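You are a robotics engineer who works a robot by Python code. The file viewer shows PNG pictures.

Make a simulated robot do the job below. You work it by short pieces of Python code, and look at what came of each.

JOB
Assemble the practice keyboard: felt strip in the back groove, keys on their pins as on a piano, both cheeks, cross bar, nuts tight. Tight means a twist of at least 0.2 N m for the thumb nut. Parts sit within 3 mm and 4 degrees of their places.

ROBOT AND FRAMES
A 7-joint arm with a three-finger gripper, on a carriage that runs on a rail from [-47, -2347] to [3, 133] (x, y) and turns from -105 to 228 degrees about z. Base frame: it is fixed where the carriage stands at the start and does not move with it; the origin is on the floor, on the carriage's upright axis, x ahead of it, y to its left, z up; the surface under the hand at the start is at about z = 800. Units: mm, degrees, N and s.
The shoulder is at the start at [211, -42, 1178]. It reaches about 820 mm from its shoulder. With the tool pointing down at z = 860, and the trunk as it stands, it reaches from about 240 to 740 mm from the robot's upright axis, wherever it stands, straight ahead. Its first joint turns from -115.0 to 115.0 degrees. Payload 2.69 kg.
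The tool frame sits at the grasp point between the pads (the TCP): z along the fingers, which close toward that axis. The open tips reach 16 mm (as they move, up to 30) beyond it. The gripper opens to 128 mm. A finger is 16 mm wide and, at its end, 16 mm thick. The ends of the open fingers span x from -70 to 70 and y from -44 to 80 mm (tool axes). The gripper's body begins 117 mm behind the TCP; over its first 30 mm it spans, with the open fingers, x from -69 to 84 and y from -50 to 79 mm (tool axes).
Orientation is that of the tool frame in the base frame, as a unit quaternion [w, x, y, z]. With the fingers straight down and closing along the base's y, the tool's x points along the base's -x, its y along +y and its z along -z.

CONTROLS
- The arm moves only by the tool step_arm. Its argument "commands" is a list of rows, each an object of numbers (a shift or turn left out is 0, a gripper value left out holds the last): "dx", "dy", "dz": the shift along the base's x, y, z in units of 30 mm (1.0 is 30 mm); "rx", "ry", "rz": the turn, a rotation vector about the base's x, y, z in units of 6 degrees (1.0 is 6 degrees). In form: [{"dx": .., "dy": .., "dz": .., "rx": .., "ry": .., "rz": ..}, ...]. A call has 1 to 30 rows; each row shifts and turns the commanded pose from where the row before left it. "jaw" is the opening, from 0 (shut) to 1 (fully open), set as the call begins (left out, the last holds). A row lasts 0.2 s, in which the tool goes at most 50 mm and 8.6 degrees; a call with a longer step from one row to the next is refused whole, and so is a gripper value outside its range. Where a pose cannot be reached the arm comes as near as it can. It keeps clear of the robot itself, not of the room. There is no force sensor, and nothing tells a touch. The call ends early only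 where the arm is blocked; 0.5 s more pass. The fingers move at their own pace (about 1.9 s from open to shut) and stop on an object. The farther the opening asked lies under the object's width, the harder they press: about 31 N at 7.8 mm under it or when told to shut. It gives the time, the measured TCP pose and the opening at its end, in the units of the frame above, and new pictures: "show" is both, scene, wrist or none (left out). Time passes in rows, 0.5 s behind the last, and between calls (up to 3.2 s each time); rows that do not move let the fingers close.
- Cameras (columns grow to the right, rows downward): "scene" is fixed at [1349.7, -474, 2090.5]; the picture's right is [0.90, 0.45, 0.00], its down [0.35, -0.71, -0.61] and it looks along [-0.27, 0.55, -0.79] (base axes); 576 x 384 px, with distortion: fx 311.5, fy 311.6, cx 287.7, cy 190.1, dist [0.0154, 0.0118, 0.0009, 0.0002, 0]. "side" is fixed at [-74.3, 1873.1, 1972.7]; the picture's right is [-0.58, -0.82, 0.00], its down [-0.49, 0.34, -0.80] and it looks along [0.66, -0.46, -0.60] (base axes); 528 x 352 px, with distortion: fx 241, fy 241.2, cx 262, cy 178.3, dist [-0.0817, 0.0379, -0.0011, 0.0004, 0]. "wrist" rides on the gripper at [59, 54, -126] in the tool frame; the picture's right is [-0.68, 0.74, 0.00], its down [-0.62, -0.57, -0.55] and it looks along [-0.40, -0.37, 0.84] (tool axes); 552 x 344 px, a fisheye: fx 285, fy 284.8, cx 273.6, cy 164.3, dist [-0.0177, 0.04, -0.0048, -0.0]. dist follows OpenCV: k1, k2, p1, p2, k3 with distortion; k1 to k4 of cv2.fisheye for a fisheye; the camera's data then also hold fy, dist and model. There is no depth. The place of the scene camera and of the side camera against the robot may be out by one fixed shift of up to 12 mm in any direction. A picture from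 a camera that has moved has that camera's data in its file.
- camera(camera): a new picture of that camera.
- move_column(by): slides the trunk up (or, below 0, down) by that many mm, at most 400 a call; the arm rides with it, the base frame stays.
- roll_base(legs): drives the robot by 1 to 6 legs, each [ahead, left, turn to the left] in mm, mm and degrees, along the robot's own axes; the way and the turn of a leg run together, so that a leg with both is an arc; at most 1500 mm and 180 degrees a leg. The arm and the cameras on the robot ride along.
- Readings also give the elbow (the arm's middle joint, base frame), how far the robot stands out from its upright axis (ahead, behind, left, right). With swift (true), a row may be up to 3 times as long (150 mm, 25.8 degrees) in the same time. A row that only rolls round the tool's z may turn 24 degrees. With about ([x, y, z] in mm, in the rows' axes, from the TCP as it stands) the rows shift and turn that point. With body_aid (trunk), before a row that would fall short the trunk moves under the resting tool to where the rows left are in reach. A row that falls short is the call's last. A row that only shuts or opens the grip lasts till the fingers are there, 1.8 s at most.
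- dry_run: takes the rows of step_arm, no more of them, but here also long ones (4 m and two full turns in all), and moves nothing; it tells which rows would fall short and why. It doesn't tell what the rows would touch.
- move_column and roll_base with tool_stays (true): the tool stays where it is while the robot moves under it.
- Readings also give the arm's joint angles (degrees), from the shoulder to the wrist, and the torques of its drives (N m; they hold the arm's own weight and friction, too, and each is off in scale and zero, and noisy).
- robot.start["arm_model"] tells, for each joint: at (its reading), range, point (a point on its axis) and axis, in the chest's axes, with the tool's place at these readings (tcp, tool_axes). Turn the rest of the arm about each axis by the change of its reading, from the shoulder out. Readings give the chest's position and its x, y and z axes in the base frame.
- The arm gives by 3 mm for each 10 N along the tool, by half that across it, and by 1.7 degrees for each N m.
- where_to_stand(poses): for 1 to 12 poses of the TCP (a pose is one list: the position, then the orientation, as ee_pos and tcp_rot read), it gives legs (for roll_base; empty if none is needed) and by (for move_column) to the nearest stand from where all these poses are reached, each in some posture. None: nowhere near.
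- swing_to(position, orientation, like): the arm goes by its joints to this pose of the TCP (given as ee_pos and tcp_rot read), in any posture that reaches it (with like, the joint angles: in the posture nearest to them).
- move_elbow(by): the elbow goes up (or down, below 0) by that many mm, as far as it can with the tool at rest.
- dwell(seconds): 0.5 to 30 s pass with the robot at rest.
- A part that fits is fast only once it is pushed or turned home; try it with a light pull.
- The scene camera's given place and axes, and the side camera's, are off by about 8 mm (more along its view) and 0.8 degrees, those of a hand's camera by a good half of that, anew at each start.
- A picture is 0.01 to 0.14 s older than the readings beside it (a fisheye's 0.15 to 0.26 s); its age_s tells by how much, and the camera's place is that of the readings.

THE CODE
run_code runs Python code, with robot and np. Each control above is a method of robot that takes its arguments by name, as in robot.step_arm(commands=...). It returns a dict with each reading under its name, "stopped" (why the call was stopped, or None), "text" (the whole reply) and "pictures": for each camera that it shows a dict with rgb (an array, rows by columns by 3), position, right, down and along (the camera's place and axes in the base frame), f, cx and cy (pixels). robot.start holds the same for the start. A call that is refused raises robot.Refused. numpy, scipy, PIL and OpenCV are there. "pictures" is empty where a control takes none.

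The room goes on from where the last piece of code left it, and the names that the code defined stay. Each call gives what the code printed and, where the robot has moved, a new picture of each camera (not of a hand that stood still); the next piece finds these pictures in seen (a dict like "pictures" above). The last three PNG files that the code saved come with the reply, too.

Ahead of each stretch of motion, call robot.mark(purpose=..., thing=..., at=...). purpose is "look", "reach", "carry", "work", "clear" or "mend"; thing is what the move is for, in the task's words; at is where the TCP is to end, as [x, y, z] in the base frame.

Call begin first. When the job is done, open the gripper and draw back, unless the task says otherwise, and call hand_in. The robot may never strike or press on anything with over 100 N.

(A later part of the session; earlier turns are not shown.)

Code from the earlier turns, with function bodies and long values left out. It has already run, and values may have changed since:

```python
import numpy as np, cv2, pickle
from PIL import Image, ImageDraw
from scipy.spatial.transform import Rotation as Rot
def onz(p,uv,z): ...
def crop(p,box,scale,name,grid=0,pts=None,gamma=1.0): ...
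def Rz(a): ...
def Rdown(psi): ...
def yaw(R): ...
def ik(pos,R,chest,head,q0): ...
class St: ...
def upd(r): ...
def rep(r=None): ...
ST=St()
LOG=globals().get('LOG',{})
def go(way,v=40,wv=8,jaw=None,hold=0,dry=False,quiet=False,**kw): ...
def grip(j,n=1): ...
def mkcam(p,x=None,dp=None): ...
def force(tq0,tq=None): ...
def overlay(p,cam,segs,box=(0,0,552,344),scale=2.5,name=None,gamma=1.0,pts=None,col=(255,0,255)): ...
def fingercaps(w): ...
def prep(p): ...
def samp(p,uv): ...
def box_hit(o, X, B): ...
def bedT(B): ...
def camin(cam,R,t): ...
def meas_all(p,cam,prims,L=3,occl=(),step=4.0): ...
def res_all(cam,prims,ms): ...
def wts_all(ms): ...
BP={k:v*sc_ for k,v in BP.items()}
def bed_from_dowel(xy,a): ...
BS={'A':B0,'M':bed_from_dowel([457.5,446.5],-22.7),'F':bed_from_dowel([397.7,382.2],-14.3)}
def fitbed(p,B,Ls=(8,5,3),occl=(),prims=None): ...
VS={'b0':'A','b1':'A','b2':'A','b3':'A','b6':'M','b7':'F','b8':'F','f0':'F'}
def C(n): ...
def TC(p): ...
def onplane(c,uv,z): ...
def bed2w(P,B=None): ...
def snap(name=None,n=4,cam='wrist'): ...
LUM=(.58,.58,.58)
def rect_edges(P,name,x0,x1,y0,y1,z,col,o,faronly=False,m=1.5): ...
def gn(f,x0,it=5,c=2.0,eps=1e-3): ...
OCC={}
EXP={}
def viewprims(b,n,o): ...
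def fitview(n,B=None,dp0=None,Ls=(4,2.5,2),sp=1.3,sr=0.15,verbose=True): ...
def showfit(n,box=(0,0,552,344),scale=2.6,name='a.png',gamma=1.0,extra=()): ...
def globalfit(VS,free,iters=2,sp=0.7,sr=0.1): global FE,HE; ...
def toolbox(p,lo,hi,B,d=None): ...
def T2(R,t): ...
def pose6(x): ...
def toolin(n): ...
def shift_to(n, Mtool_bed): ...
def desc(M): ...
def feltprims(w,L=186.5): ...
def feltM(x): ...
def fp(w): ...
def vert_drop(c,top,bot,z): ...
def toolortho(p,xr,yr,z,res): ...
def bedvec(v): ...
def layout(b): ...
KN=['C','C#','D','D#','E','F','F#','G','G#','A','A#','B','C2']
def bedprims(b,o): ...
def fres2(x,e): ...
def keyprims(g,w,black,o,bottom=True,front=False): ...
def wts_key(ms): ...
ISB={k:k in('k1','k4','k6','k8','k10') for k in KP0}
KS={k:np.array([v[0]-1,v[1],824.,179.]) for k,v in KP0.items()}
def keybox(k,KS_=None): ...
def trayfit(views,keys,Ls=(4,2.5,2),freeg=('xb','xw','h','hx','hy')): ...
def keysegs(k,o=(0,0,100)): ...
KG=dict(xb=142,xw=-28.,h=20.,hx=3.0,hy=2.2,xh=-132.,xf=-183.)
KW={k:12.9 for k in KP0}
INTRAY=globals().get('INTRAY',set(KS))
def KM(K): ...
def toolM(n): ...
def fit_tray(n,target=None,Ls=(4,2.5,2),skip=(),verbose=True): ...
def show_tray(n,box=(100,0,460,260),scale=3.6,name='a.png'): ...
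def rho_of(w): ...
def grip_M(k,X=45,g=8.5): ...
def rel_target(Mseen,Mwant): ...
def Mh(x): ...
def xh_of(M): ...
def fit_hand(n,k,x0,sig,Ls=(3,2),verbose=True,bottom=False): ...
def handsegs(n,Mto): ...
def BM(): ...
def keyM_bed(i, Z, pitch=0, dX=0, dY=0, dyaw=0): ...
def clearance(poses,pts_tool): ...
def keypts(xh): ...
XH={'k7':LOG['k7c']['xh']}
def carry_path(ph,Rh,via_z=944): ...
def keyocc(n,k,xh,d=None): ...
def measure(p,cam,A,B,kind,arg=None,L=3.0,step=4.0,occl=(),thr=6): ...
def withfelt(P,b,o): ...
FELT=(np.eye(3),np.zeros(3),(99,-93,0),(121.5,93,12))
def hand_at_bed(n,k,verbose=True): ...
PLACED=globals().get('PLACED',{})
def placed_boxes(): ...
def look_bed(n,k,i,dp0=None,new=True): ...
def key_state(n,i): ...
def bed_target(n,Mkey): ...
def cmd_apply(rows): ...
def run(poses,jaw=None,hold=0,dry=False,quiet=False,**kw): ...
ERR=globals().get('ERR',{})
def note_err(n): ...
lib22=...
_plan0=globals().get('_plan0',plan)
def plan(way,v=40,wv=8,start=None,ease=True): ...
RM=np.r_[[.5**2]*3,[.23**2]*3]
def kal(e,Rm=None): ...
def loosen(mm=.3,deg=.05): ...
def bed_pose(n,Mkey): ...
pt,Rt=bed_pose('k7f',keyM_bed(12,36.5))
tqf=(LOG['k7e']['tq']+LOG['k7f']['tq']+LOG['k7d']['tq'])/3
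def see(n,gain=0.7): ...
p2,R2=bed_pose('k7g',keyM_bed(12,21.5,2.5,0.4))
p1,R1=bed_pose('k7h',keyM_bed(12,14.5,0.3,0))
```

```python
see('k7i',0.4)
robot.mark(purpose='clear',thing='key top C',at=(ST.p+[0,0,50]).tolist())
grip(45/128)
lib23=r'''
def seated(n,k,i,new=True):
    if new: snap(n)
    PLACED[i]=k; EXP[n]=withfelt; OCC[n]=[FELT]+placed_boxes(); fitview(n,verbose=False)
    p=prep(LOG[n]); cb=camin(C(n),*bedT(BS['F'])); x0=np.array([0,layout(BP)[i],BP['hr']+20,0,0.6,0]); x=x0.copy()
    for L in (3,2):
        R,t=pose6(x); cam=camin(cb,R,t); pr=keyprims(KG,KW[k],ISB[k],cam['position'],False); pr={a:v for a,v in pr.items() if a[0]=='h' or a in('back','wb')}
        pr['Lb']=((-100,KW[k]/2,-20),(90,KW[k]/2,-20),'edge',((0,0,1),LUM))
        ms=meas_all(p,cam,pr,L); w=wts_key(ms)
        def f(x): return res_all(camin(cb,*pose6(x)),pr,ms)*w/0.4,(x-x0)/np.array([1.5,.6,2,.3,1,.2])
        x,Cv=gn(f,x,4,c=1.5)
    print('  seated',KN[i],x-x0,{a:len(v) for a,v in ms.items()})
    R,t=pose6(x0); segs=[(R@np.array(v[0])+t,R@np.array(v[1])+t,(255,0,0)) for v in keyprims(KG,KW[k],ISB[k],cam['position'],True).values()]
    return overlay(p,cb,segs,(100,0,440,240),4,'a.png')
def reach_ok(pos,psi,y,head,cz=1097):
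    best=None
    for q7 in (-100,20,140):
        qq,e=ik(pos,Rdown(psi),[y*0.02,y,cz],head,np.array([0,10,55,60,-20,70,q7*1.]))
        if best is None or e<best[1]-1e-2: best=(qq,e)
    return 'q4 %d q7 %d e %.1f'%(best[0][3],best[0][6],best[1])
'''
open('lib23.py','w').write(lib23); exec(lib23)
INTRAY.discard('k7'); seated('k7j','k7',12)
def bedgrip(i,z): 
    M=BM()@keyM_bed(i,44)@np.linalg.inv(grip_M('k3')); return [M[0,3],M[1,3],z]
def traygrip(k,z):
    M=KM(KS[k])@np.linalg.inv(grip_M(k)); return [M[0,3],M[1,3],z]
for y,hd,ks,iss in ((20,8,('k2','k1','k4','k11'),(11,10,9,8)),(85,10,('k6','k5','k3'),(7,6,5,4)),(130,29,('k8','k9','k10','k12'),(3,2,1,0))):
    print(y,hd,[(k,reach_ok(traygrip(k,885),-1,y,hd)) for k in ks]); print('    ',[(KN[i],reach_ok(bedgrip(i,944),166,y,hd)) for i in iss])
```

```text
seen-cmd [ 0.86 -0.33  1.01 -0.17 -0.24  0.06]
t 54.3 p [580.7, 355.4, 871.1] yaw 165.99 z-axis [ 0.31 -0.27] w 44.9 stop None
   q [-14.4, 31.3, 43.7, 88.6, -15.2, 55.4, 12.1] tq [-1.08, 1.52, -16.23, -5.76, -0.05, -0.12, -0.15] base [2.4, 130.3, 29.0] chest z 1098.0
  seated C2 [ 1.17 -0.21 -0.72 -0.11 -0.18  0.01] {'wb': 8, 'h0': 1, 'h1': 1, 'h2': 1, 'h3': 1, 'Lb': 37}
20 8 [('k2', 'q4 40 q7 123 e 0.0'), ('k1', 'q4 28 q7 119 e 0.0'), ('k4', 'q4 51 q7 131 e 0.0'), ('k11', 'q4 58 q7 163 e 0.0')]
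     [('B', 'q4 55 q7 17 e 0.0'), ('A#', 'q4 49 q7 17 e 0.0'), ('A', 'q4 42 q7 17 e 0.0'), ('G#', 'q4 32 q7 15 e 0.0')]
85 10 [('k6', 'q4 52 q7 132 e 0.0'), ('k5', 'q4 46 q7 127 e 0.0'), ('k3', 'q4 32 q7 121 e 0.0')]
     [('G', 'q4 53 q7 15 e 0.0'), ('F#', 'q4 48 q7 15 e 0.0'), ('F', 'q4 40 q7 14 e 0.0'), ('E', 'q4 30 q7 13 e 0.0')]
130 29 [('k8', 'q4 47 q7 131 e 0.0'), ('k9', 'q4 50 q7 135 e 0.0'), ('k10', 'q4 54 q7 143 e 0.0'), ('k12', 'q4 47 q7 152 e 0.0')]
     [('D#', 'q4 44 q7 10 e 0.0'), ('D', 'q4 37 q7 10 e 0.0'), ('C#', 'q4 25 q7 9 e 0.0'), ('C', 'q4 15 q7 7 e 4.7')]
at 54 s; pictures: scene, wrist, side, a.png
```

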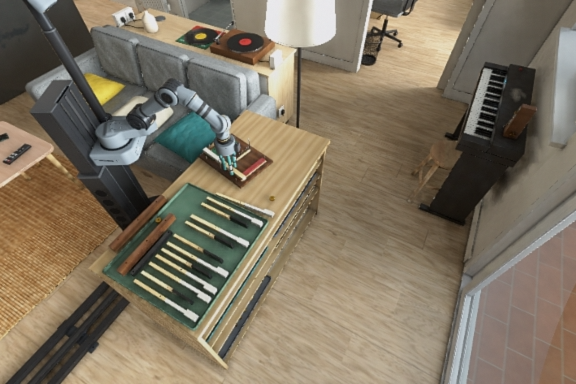

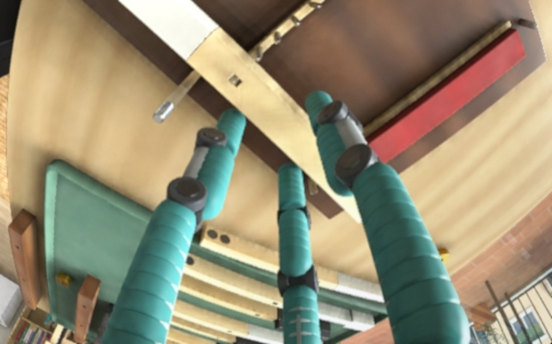

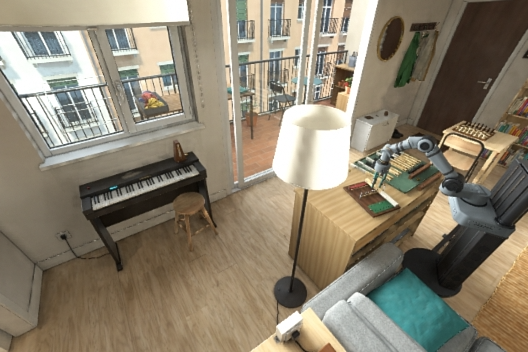

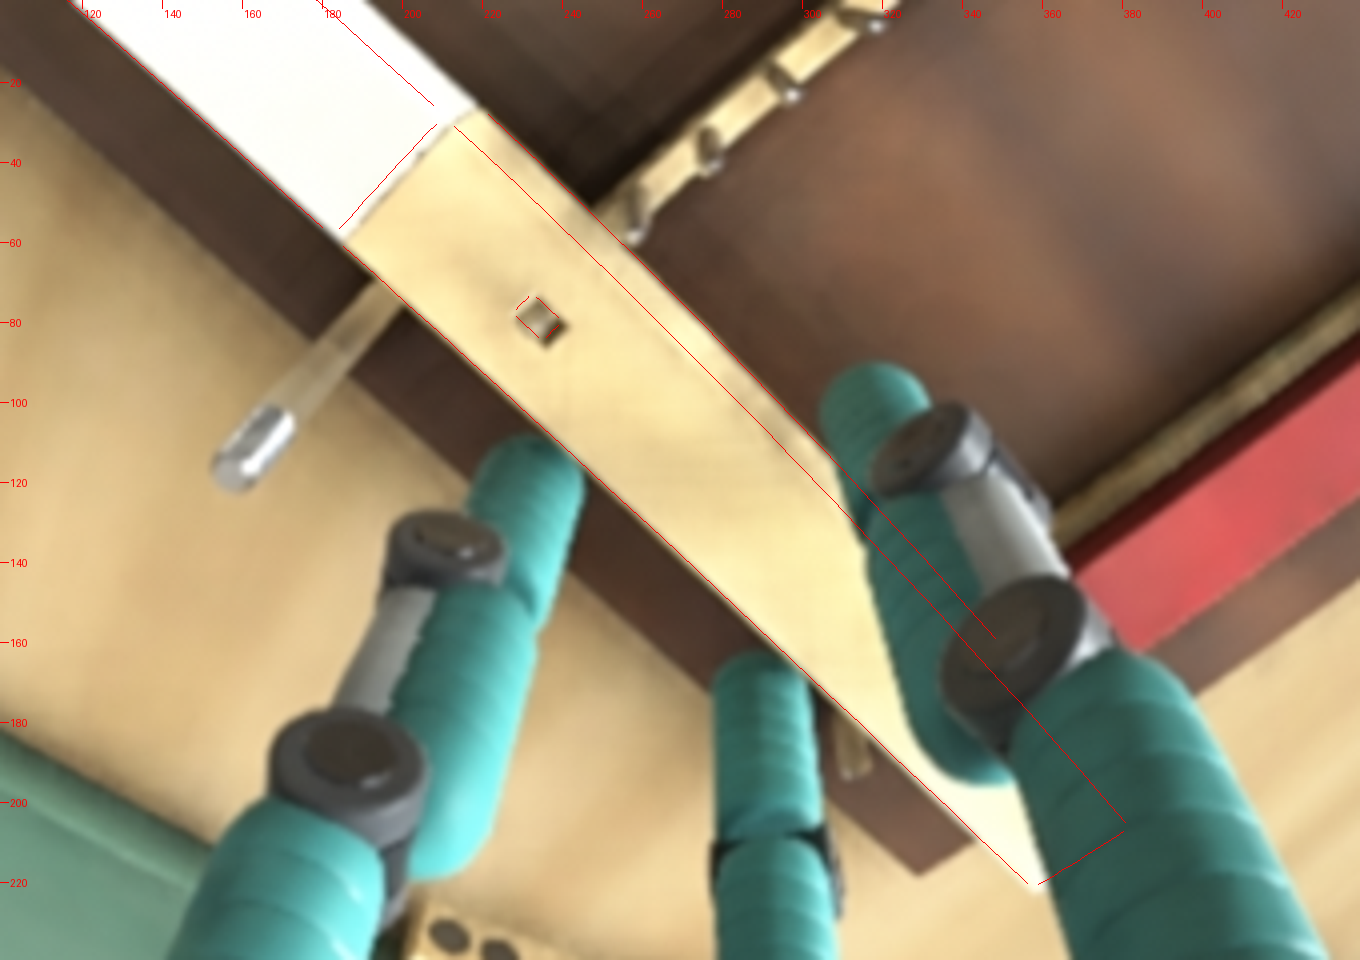

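```python
lib24=r'''
def resync(): ST.cp=ST.p.copy(); ST.cR=ST.R.copy()
def roll_to(y,head):
    x0,y0,h0=ST.r['robot x, y, heading']; legs=[]
    d=np.array([0.0202,1,0])*(y-y0); l=Rz(h0).T@d
    if abs(y-y0)>5: legs.append([float(l[0]),float(l[1]),0.])
    if abs(head-h0)>1.5: legs.append([0.,0.,float(head-h0)])
    r=upd(robot.roll_base(legs=legs)); rep(r); resync()
def tray_pose(k,dz=0,X=45,g=8.0):
    M=KM(KS[k])@np.linalg.inv(grip_M(k,X,g)); return M[:3,3]+[0,0,dz],M[:3,:3]
def open_w(k): return 2*(rho_of(KW[k])-8)+9.5
def to_tray(k,first=None,hz=26):
    ph,Rh=tray_pose(k,hz); p0=ST.cp; y0=yaw(ST.cR); y0=y0-360 if y0>300 else y0; y1=yaw(Rh); y1=y1-360 if y1>180 else y1
    f=lambda s:Rdown(y0+(y1-y0)*s); way=[]
    if first is not None:
        way=[(np.r_[p0[:2],p0[2]+14],ST.cR,10),(np.r_[p0[0]+4,min(p0[1]-40,300),first],f(.15))]; p0=way[-1][0]; s0=.15
    else: s0=0
    m=p0+(ph-p0)*.75; m[2]=max(ph[2]+22,900); m[0]-=8
    return way+[(m,f(s0+(1-s0)*.8)),(ph+[0,0,10],Rh),(ph,Rh,12)]
'''
open('lib24.py','w').write(lib24); exec(lib24)
ph,Rh=tray_pose('k2'); robot.mark(purpose='reach',thing='key B',at=ph.tolist())
go([(ST.cp+[0,0,16],ST.cR,10),(np.r_[ST.cp[0]+12,ST.cp[1]-45,915],Rdown(140)),([600,285,918],Rdown(115))],42,8.4,jaw=open_w('k2')/128)
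roll_to(20,8)
ps=plan(to_tray('k2'),42,8.4); run(ps,dry=True)
run(ps,hold=1)
snap('k2a'); fit_tray('k2a','k2'); see('k2a',0.7); show_tray('k2a',(0,0,552,344),2.5)
```

```text
t 56.5 p [600.4, 284.5, 917.2] yaw 114.91 z-axis [0.16 0.03] w 35.3 stop None
   q [-12.1, 38.5, 40.5, 82.5, -18.2, 66.8, 49.7] tq [-1.34, 1.82, -15.96, -6.57, -0.13, -0.18, -0.1] base [2.4, 130.3, 29.0] chest z 1098.0
   reading-cmd [ 0.4 -0.5 -0.8] [ 0.04 -0.16 -0.09]
t 58.9 p [614.8, -43.0, 915.8] yaw 94.62 z-axis [-0.16 -0.01] w 35.3 stop None
   q [-12.0, 38.3, 40.6, 82.2, -18.4, 67.3, 49.6] tq [-1.02, 1.56, -16.12, -6.54, -0.07, -0.13, -0.15] base [-0.8, 18.1, 9.1] chest z 1098.5
14 rows: every row is in reach
t 62.2 p [655.0, -236.6, 877.1] yaw 358.97 z-axis [ 0. -0.] w 35.3 stop None
   q [10.4, 29.3, 65.1, 41.0, -25.8, 87.9, 124.5] tq [-1.32, 1.95, -19.8, -6.6, -0.15, -0.28, -0.1] base [-0.8, 18.0, 9.1] chest z 1098.5
   reading-cmd [-0.01 -1.29  1.25] [0.   0.   0.12]
k2a dp [-1.37 -0.11 -1.58  0.49 -0.12 -0.08] sdz 0.12 mad 0.12 665 ['k4', 'k5', 'k0', 'k1', 'k3', 'k2', 'k6'] moved [-0.32 -2.39  0.    0.12] {'L0': 25, 'L1': 2, 'Lw': 8, 'Lb': 23, 'R0': 3, 'wb': 3}
  seen-cmd [-1.12 -1.64 -1.22  0.46 -0.08 -0.02]
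at 62 s; pictures: scene, wrist, side, a.png
```

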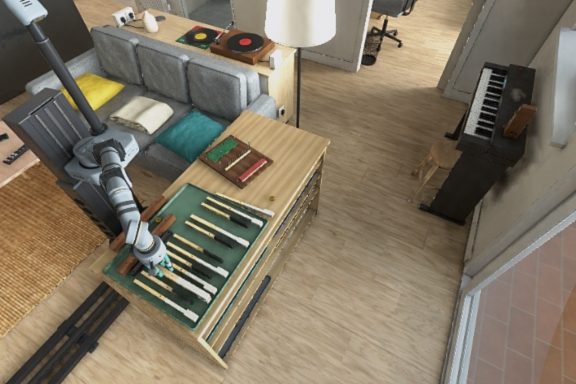

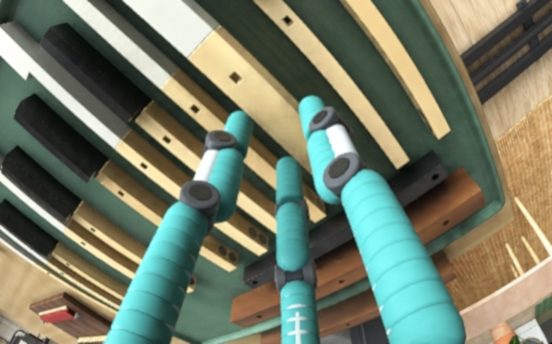

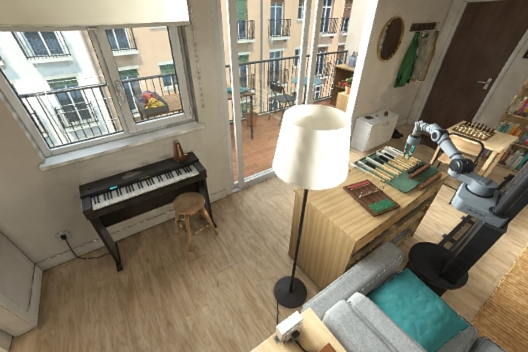

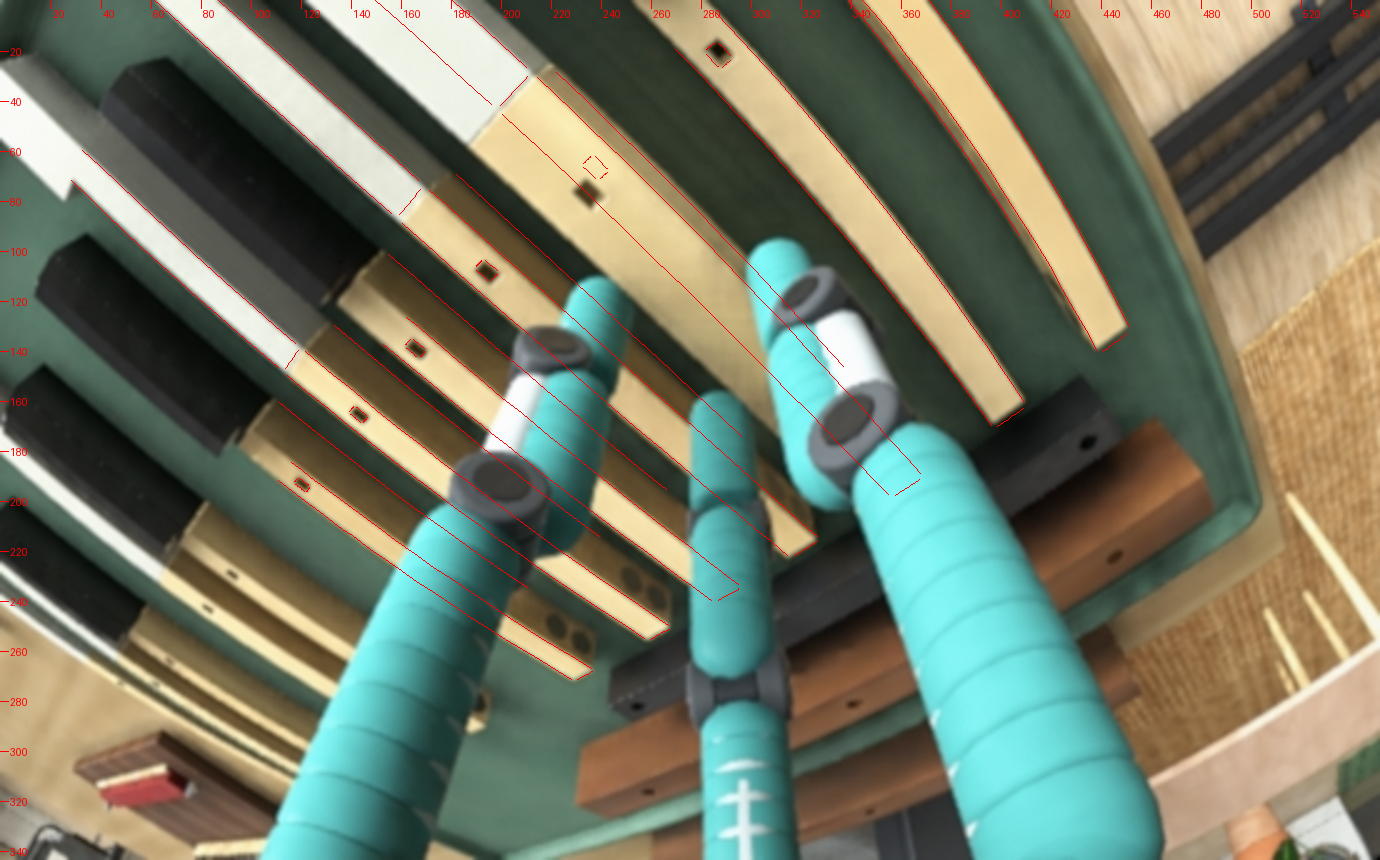

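```python
robot.mark(purpose='mend',thing='key top C',at=[579,357,871])
x=fit_hand('k2a','k7',XH['k7']+[0,0,2,0,0,0],[2,1,4,2,2,.3],Ls=(5,3,2),bottom=True)
c=TC(LOG['k2a']); overlay(LOG['k2a'],c,handsegs('k2a',np.eye(4)),(100,0,400,240),4.5,'b.png')
sc2=snap('scene2',4,'scene')
a=np.array(crop(LOG['scene1'],(190,125,290,200),7,None)); b=np.array(crop(sc2,(190,125,290,200),7,None))
Image.fromarray(np.hstack([a,b])).save('a.png')
def greenc(p):
    f=p['rgb'][135:160,195:245].astype(float); w=np.clip(f[...,1]-f[...,0]-15,0,None)*(f[...,2]<0.8*f[...,1]); Y,X=np.mgrid[:25,:50]; return (w*X).sum()/w.sum(),(w*Y).sum()/w.sum()
print(greenc(LOG['scene1']),greenc(sc2))
```

```text
k2a in hand [44.31  5.56 28.55 -1.76  0.31 -0.05] sd [0.07 0.17 0.59 0.67 0.53 0.18] mad 0.02 {'L0': 27, 'Lw': 8, 'Lb': 25, 'R0': 22, 'R1': 7, 'Rw': 19, 'wb': 8, 'h0': 1, 'h1': 1, 'h2': 1, 'h3': 1}
(np.float64(26.80689192213023), np.float64(13.276795703736854)) (np.float64(26.5022619441686), np.float64(14.48229063224098))
at 62 s; pictures: b.png, a.png
```

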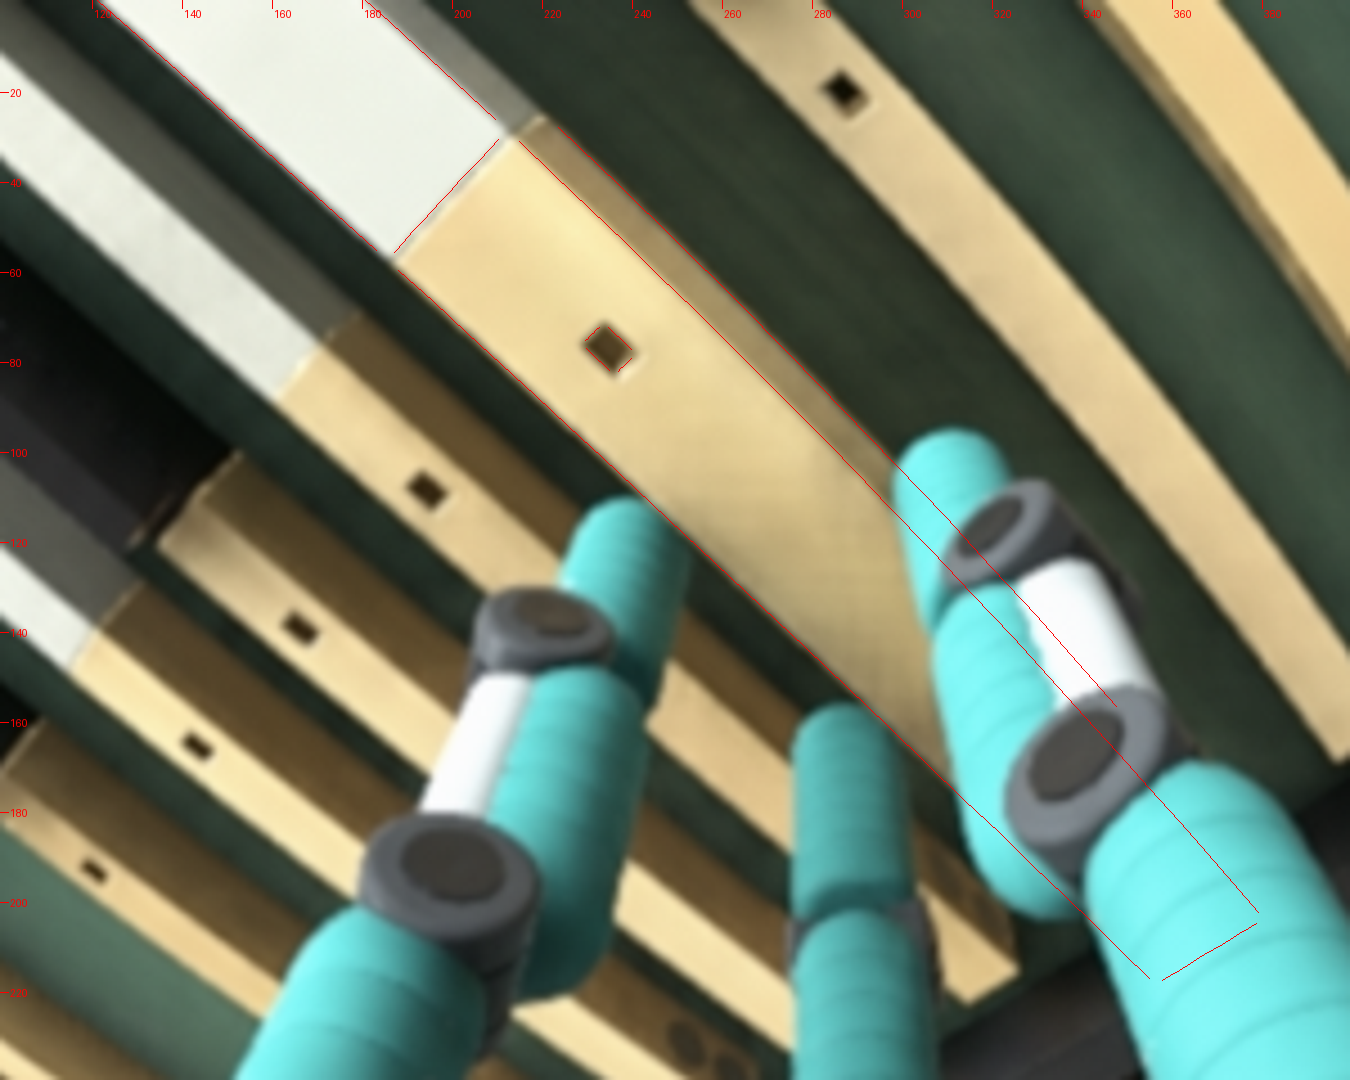

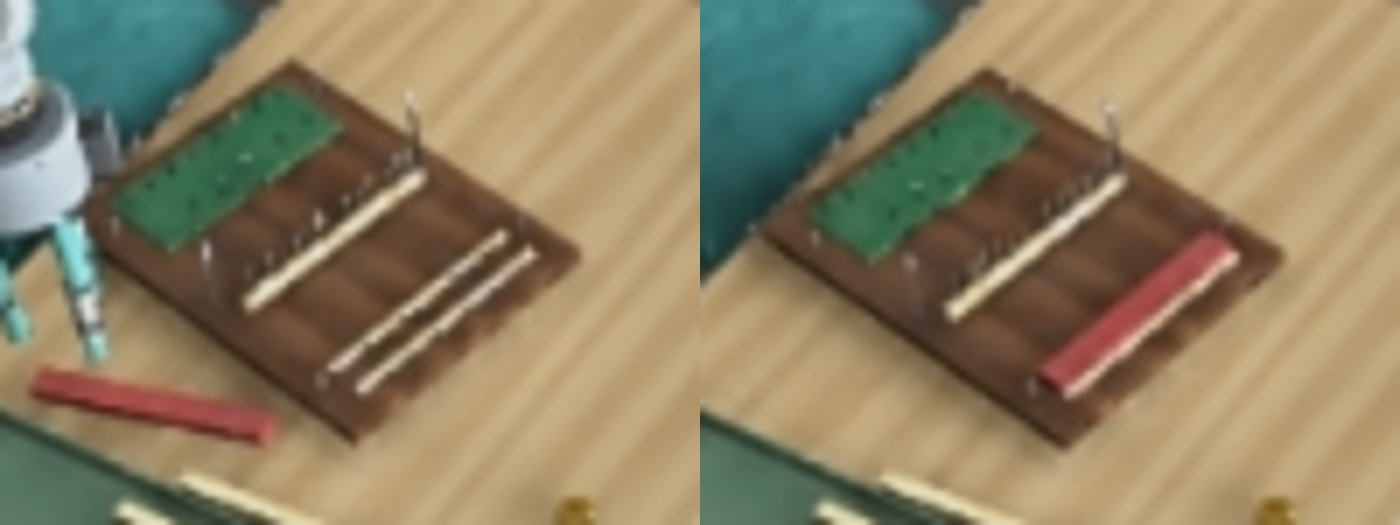

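```python
PLACED.clear(); KS['k2']=np.array([699.9,-241,826.55,178.85])
XH['k7']=np.array([44.35,5.6,28.5,-0.5,0.2,-0.05])
resync()
Mt=BM()@keyM_bed(12,48)@np.linalg.inv(Mh(XH['k7'])); ph,Rh=Mt[:3,3]+[0,-8,0],Rz(1.5)@Mt[:3,:3]
way=carry_path(ph,Rh,952)[:4]; way[1]=(way[1][0]+[0,0,8],way[1][1])
ps=plan(way,36,7); run(ps,dry=True)
run(ps,hold=1)
p=snap('m0'); x=hand_at_bed('m0','k7')
EXP['m0']=withfelt; OCC['m0']=[keyocc('m0','k7',x),FELT]
cam=camin(mkcam(p),*bedT(BS['F']))
overlay(p,cam,[v[:2] for v in viewprims(BP,'m0',cam['position']).values()],(100,0,552,260),3,'a.png',col=(255,255,0))
```

```text
28 rows: every row is in reach
t 68.2 p [577.2, 345.5, 951.7] yaw 167.14 z-axis [-0.14 -0.21] w 35.3 stop None
   q [-28.1, 7.3, 43.2, 68.2, -23.6, 81.5, 19.5] tq [-1.48, 1.95, -17.25, -6.42, 0.03, -0.22, -0.1] base [-0.8, 18.0, 9.1] chest z 1098.5
   reading-cmd [-0.42  1.56 -0.3 ] [ 0.32  0.23 -0.52]
m0 in hand [43.73  5.99 28.58 -0.55  0.11 -0.05] change [-0.62  0.39  0.08 -0.05 -0.09  0.  ] mad 0.11 {'R0': 19, 'R1': 8, 'Rw': 19, 'h0': 1, 'h1': 1, 'h2': 1, 'h3': 1}
at 68 s; pictures: scene, wrist, side, a.png
```

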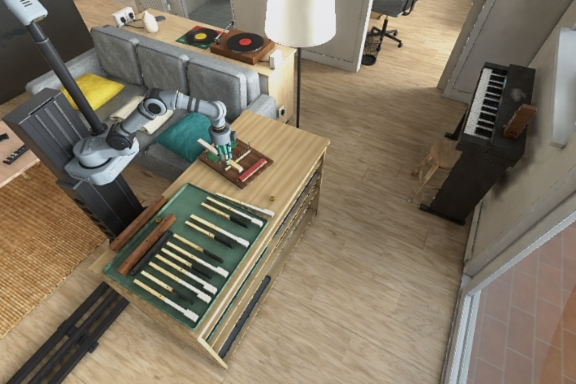

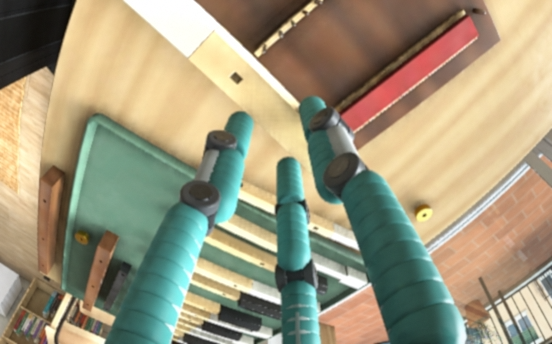

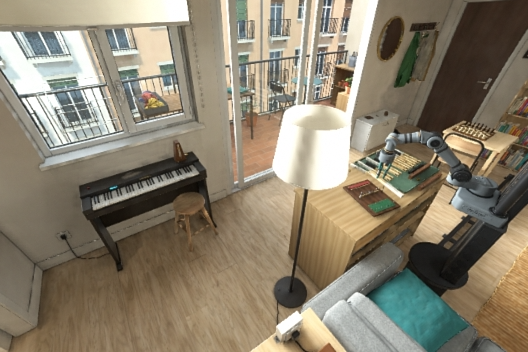

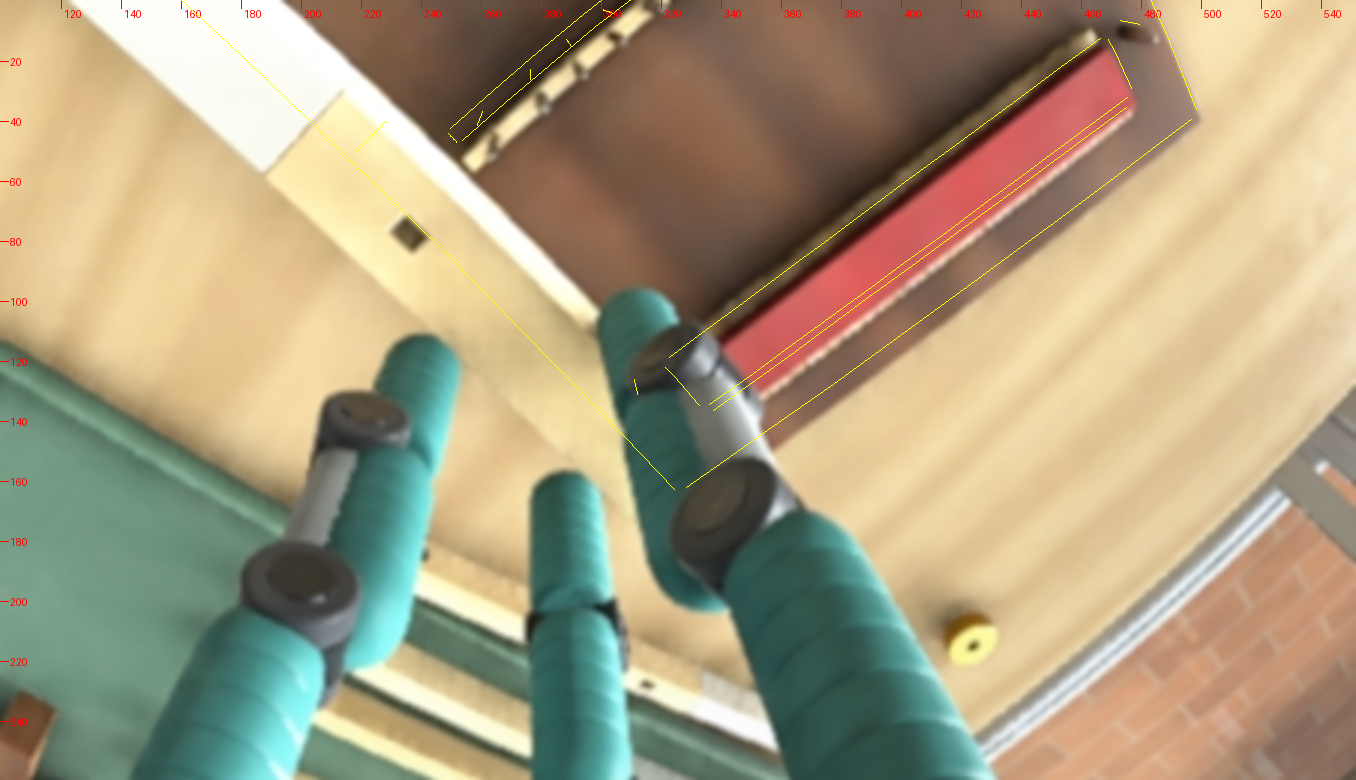

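```python
c=mkcam(LOG['m0']); zb_=BS['F'][2]
BS['F0']=BS['F'].copy()
for n in VS:
    if VS[n]=='F': VS[n]='F0'
a=onz(c,(499.5,39.5),zb_)[:2]; b=onz(c,(255,55),zb_+13.4)[:2]; A=np.array([BP['px1'],BP['py']]); B_=np.array([0,-94.3])
ang=np.degrees(np.arctan2(*(a-b)[::-1])-np.arctan2(*(A-B_)[::-1])); o=b-Rz(ang)[:2,:2]@B_; print(o,ang,np.linalg.norm(a-b)-np.linalg.norm(A-B_))
BS['F']=np.array([o[0],o[1],zb_,ang])
lib25=r'''
def absorb(n,gain=1.0):
    # move the bed's planar pose so that this view needs no planar correction
    Ms=toolin(n); c=mkcam(LOG[n]); Mb=T2(c['RT'],c['T'])@np.linalg.inv(Ms)
    P=np.r_[Ms[:2,3],20]; a=np.degrees(np.arctan2(Mb[1,0],Mb[0,0])); a=BS['F'][3]+gain*(a-BS['F'][3])
    w_new=(Mb@np.r_[P,1])[:3]; w_old=bed2w(P); w=w_old+gain*(w_new-w_old)
    BS['F']=np.r_[(w-Rz(a)@P)[:2],BS['F'][2],a]; print('bed now',BS['F'])
'''
open('lib25.py','w').write(lib25); exec(lib25)
look_bed('m0','k7',12,new=False); absorb('m0'); look_bed('m0','k7',12,new=False); see('m0',0.6)
print(BS['F']-BS['F0'])
showfit('m0',(100,0,552,260),3)
```

```text
[563.31 449.26] -12.310612671423376 -1.396343311684916
m0 in hand [43.73  5.99 28.58 -0.55  0.11 -0.05] change [-0.62  0.39  0.08 -0.05 -0.09  0.  ] mad 0.11 {'R0': 19, 'R1': 8, 'Rw': 19, 'h0': 1, 'h1': 1, 'h2': 1, 'h3': 1}
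m0 dp [0.05 0.06 0.4  0.06 0.03 0.05] sd [0.23 0.21 0.35] n 221 mad 0.1
  C2: hole underside dX -7.97 dY -9.49 Z 88.72 | front dY -8.17 Z 88.73 | yaw -0.49 nose-down -0.00 roll 0.28
bed now [563.4  449.09 814.16 -12.36]
m0 in hand [43.73  5.99 28.58 -0.55  0.11 -0.05] change [-0.62  0.39  0.08 -0.05 -0.09  0.  ] mad 0.11 {'R0': 19, 'R1': 8, 'Rw': 19, 'h0': 1, 'h1': 1, 'h2': 1, 'h3': 1}
m0 dp [ 0.05 -0.12  0.4   0.06  0.02  0.  ] sd [0.23 0.21 0.35] n 221 mad 0.1
  C2: hole underside dX -7.97 dY -9.49 Z 88.71 | front dY -8.18 Z 88.72 | yaw -0.48 nose-down -0.00 roll 0.28
  seen-cmd [-0.44  1.48 -0.44  0.24  0.04 -0.54]
[ 5.8  -4.73  0.    1.43]
at 68 s; pictures: a.png
```

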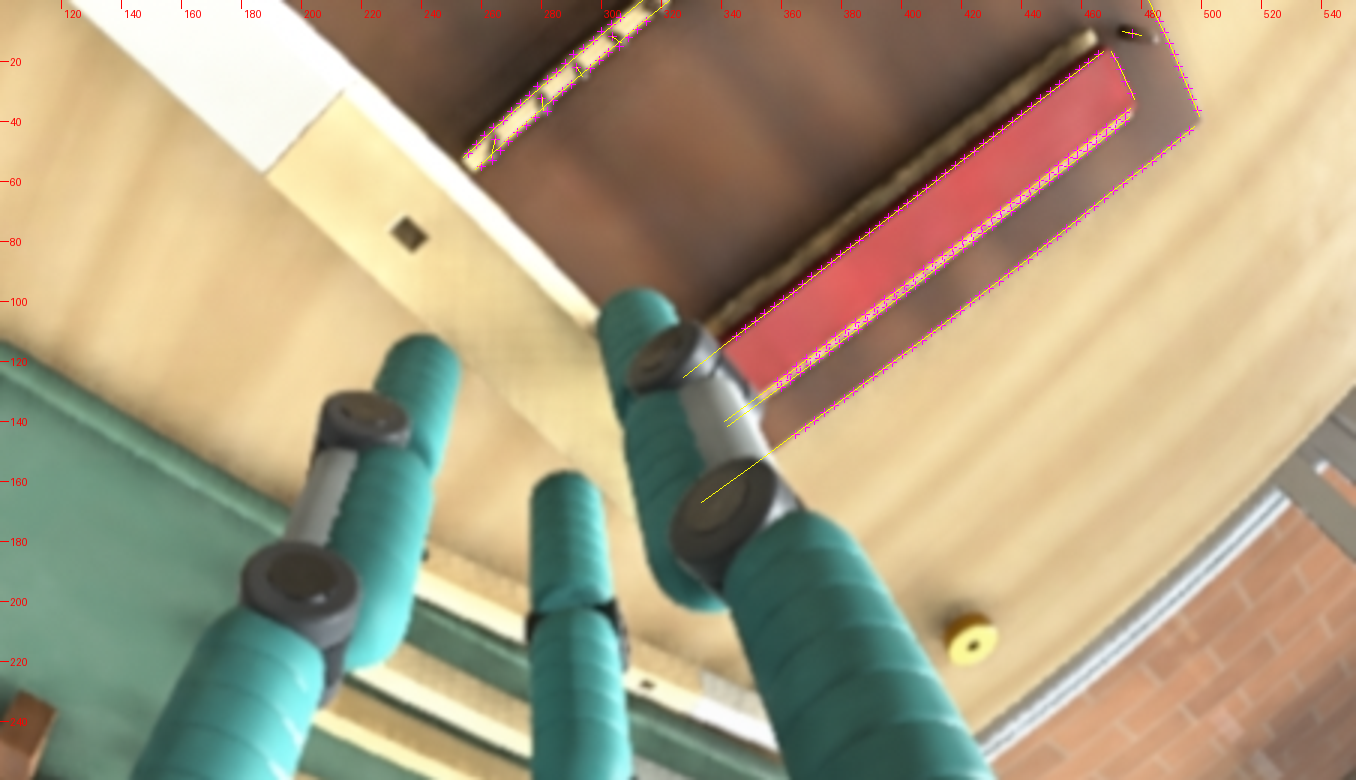

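```python
pt,Rt=bed_pose('m0',keyM_bed(12,45.5))
go([(np.r_[pt[:2],ST.cp[2]-8],Rt,9),(pt,Rt,13)],hold=1)
look_bed('m1','k7',12); see('m1',0.6); tqf=ST.tq.copy()
showfit('m1',(100,0,552,260),3,extra=handsegs('m1',toolin('m1')))
```

```text
t 69.7 p [586.7, 353.9, 907.9] yaw 167.71 z-axis [ 0.26 -0.83] w 35.3 stop None
   q [-28.6, 7.3, 49.2, 67.1, -22.0, 75.4, 21.9] tq [-1.37, 1.55, -17.86, -6.47, -0.02, -0.21, -0.1] base [-0.8, 18.0, 9.1] chest z 1098.5
   reading-cmd [-0.48  0.34 -0.48] [-0.27 -0.26  0.12]
m1 in hand [43.74  5.82 28.52 -0.51  0.1  -0.05] change [-0.61  0.22  0.02 -0.01 -0.1   0.  ] mad 0.01 {'R0': 22, 'R1': 9, 'Rw': 19, 'h0': 1, 'h1': 1, 'h2': 1, 'h3': 1}
m1 dp [-0.36  0.12  0.94 -0.03  0.09 -0.08] sd [0.12 0.14 0.18] n 281 mad 0.1
  C2: hole underside dX 0.20 dY 0.99 Z 46.19 | front dY 1.05 Z 45.62 | yaw -0.02 nose-down 0.21 roll -0.18
  seen-cmd [ 0.3   1.23  0.79 -0.18 -0.16 -0.02]
at 70 s; pictures: scene, wrist, side, a.png
```

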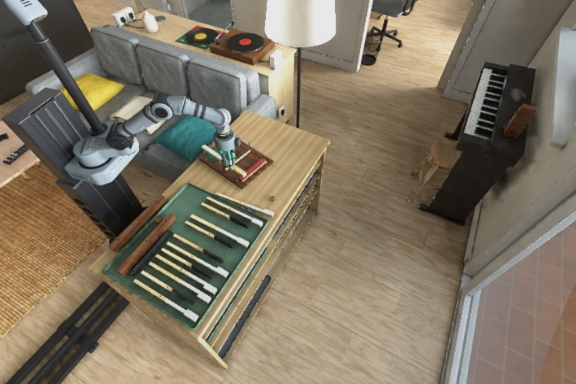

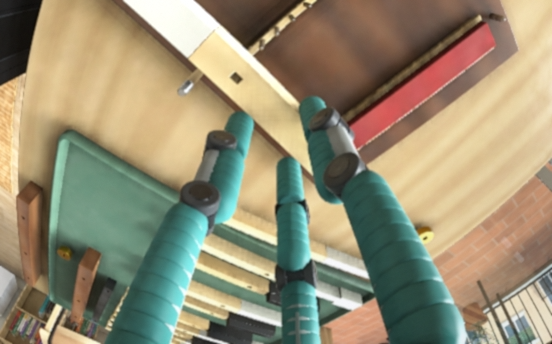

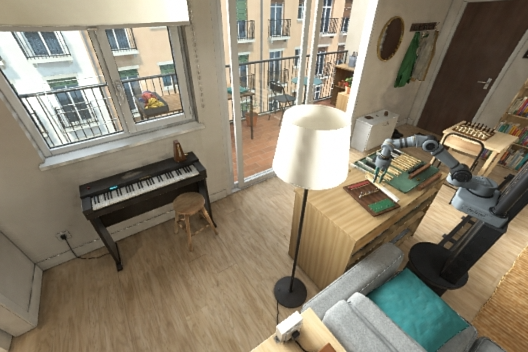

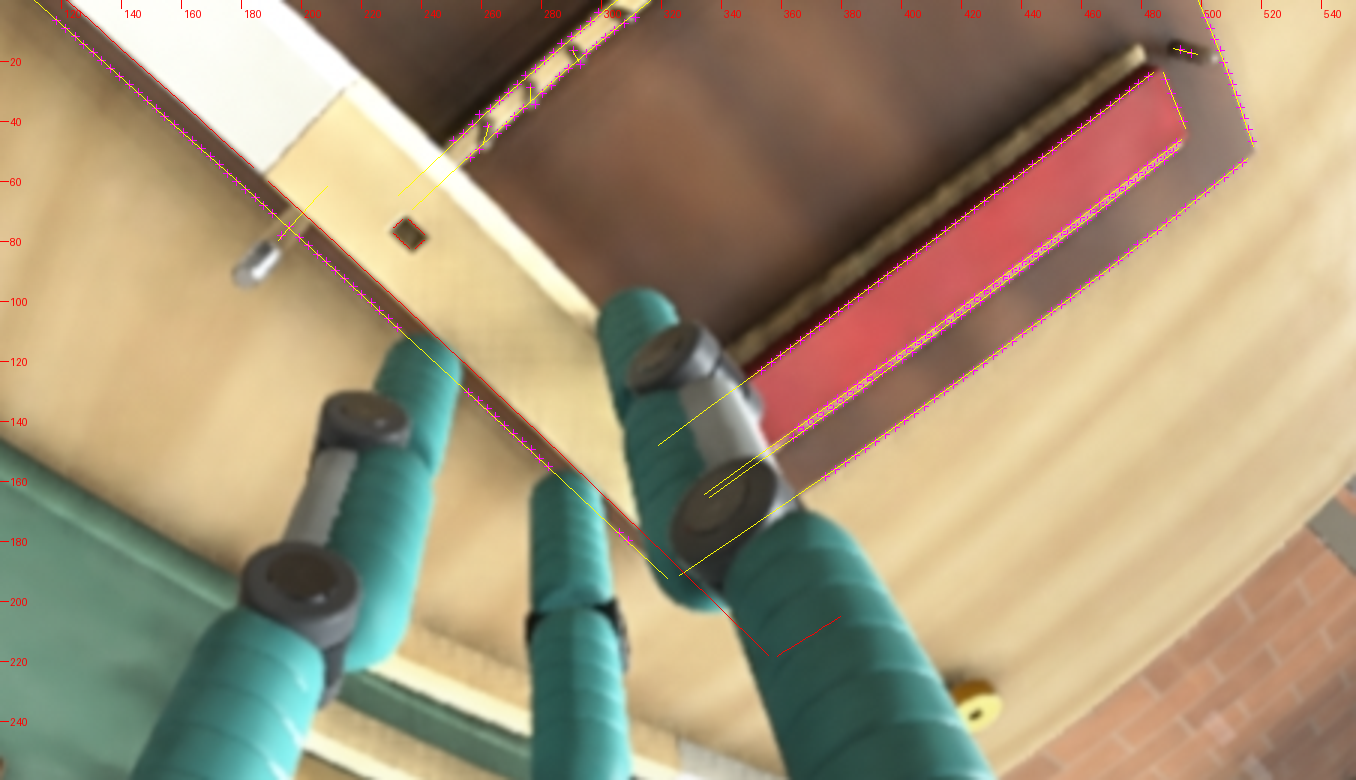

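```python
lib26=r'''
def thread(n,k,i,nn,Z=36.5):
    pt,Rt=bed_pose(n,keyM_bed(i,Z)); ph,_=bed_pose(n,keyM_bed(i,44))
    go([(ph,Rt,1.6),(pt,Rt,2.6)],wv=1,hold=1,quiet=True); print('force',force(LOG[n]['tq']))
    M=look_bed(nn,k,i); see(nn,0.45); return (M@[0,0,-20,1])[2]
def lower(n,k,i,nn,Z=21.7,pitch=2.6):
    p1,R1=bed_pose(n,keyM_bed(i,Z+8,pitch,0.3)); p2,R2=bed_pose(n,keyM_bed(i,Z,pitch,0.3))
    go([(p1,R1,4),(p2,R2,2.6)],wv=1.5,hold=1,quiet=True); print('force',force(LOG[n]['tq']))
    M=look_bed(nn,k,i); see(nn,0.45); return M
'''
open('lib26.py','w').write(lib26); exec(lib26)
z=thread('m1','k7',12,'m2')
if z<38.5:
    M=lower('m2','k7',12,'m3',21.5,2.5)
```

```text
force [-0.02  0.46 -0.46]
m2 in hand [43.74  5.8  28.51 -0.51  0.11 -0.05] change [-0.61  0.2   0.01 -0.01 -0.09  0.  ] mad 0.06 {'R0': 22, 'R1': 9, 'Rw': 19, 'h0': 1, 'h1': 1, 'h2': 1, 'h3': 1}
m2 dp [ 0.85 -0.61  0.18  0.08  0.09 -0.05] sd [0.11 0.13 0.17] n 287 mad 0.14
  C2: hole underside dX -0.22 dY 0.42 Z 37.02 | front dY 0.40 Z 37.57 | yaw 0.01 nose-down -0.20 roll 0.08
  seen-cmd [0.03 0.38 0.36 0.12 0.18 0.01]
force [ 0.15 -0.73  0.07]
m3 in hand [43.74  5.79 28.51 -0.51  0.12 -0.05] change [-0.61  0.19  0.01 -0.01 -0.08  0.  ] mad 0.01 {'R0': 22, 'R1': 8, 'Rw': 19, 'h0': 1, 'h1': 1, 'h2': 1, 'h3': 1}
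m3 dp [ 1.61 -0.07  0.67  0.02  0.15  0.04] sd [0.08 0.11 0.15] n 298 mad 0.2
  C2: hole underside dX 0.30 dY 0.11 Z 22.06 | front dY -0.27 Z 15.84 | yaw 0.14 nose-down 2.30 roll -0.19
  seen-cmd [ 0.27  0.34  0.43 -0.14  0.23  0.13]
at 73 s; pictures: scene, wrist, side
```

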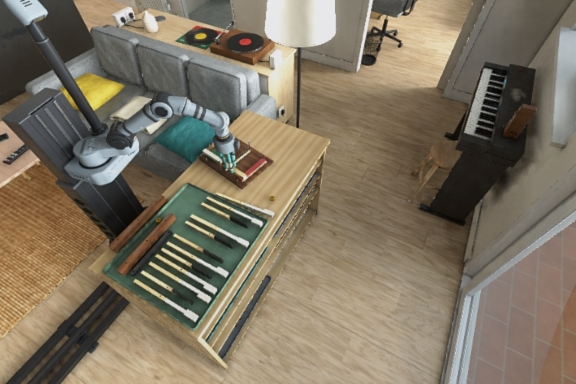

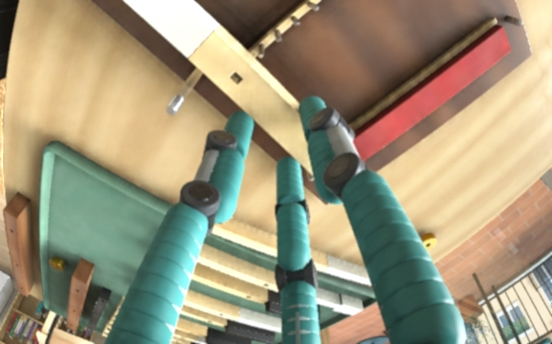

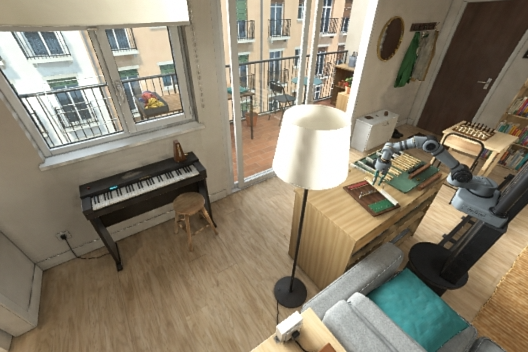

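```python
p1,R1=bed_pose('m3',keyM_bed(12,14.3,0,-0.3))
go([(p1,R1,2.4)],wv=1.0,quiet=True); print(force(LOG['m3']['tq']))
robot.mark(purpose='clear',thing='key top C',at=(ST.p+[0,0,40]).tolist())
grip(45/128)
seated('m4','k7',12)
G0=6.5
ph,Rh=tray_pose('k2',0,45,G0); robot.mark(purpose='reach',thing='key B',at=ph.tolist())
go([(ST.cp+[0,0,16],ST.cR,10),(np.r_[ST.cp[0]+12,ST.cp[1]-45,915],Rdown(145)),([615,230,918],Rdown(115))],42,8.4)
assert ST.w>43
ps=plan(to_tray('k2'),42,8.4)
run(ps,hold=1,jaw=open_w('k2')/128)
snap('k2a'); fit_tray('k2a','k2'); see('k2a',0.7); show_tray('k2a',(0,0,552,344),2.5,'b.png')
```

```text
[ 0.15 -0.12 -0.03]
t 75.1 p [586.1, 353.1, 875.4] yaw 167.83 z-axis [ 0.28 -0.61] w 45.5 stop None
   q [-29.0, 8.0, 51.7, 70.1, -19.5, 68.4, 23.7] tq [-1.0, 1.45, -17.2, -6.42, -0.06, -0.08, -0.15] base [-0.8, 18.0, 9.1] chest z 1098.5
  seated C2 [ 0.25 -0.08 -0.9  -0.13 -0.18 -0.01] {'wb': 8, 'h0': 1, 'h1': 1, 'h3': 1, 'Lb': 36}
t 77.5 p [616.8, 228.6, 917.5] yaw 115.00 z-axis [0. 0.] w 45.5 stop None
   q [-30.2, 26.0, 44.2, 74.8, -19.7, 71.7, 58.2] tq [-1.36, 1.44, -16.68, -6.25, -0.15, -0.15, -0.13] base [-0.8, 18.1, 9.1] chest z 1098.4
   reading-cmd [ 1.8 -1.4 -0.5] [-0.  0.  0.]
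t 81.4 p [655.4, -236.7, 876.3] yaw 358.85 z-axis [-0.12 -0.11] w 31.0 stop None
   q [10.6, 28.9, 65.3, 40.9, -25.8, 87.8, 124.9] tq [-1.58, 2.1, -18.68, -6.31, -0.01, -0.25, -0.12] base [-0.8, 18.0, 9.1] chest z 1098.4
   reading-cmd [ 0.39 -1.39  0.45] [-0.11  0.12  0.  ]
k2a dp [-1.18  0.06 -1.92  0.39 -0.06 -0.09] sdz 0.12 mad 0.13 708 ['k4', 'k5', 'k0', 'k1', 'k3', 'k2', 'k6'] moved [ 0.17  0.1   0.   -0.06] {'L0': 25, 'L1': 2, 'Lw': 9, 'Lb': 26, 'R0': 25, 'R1': 10, 'Rw': 15, 'h0': 1, 'h1': 1, 'h2': 1, 'h3': 1}
  seen-cmd [-0.5  -0.25 -2.26  0.35 -0.01 -0.09]
at 81 s; pictures: scene, wrist, side, a.png, b.png
```

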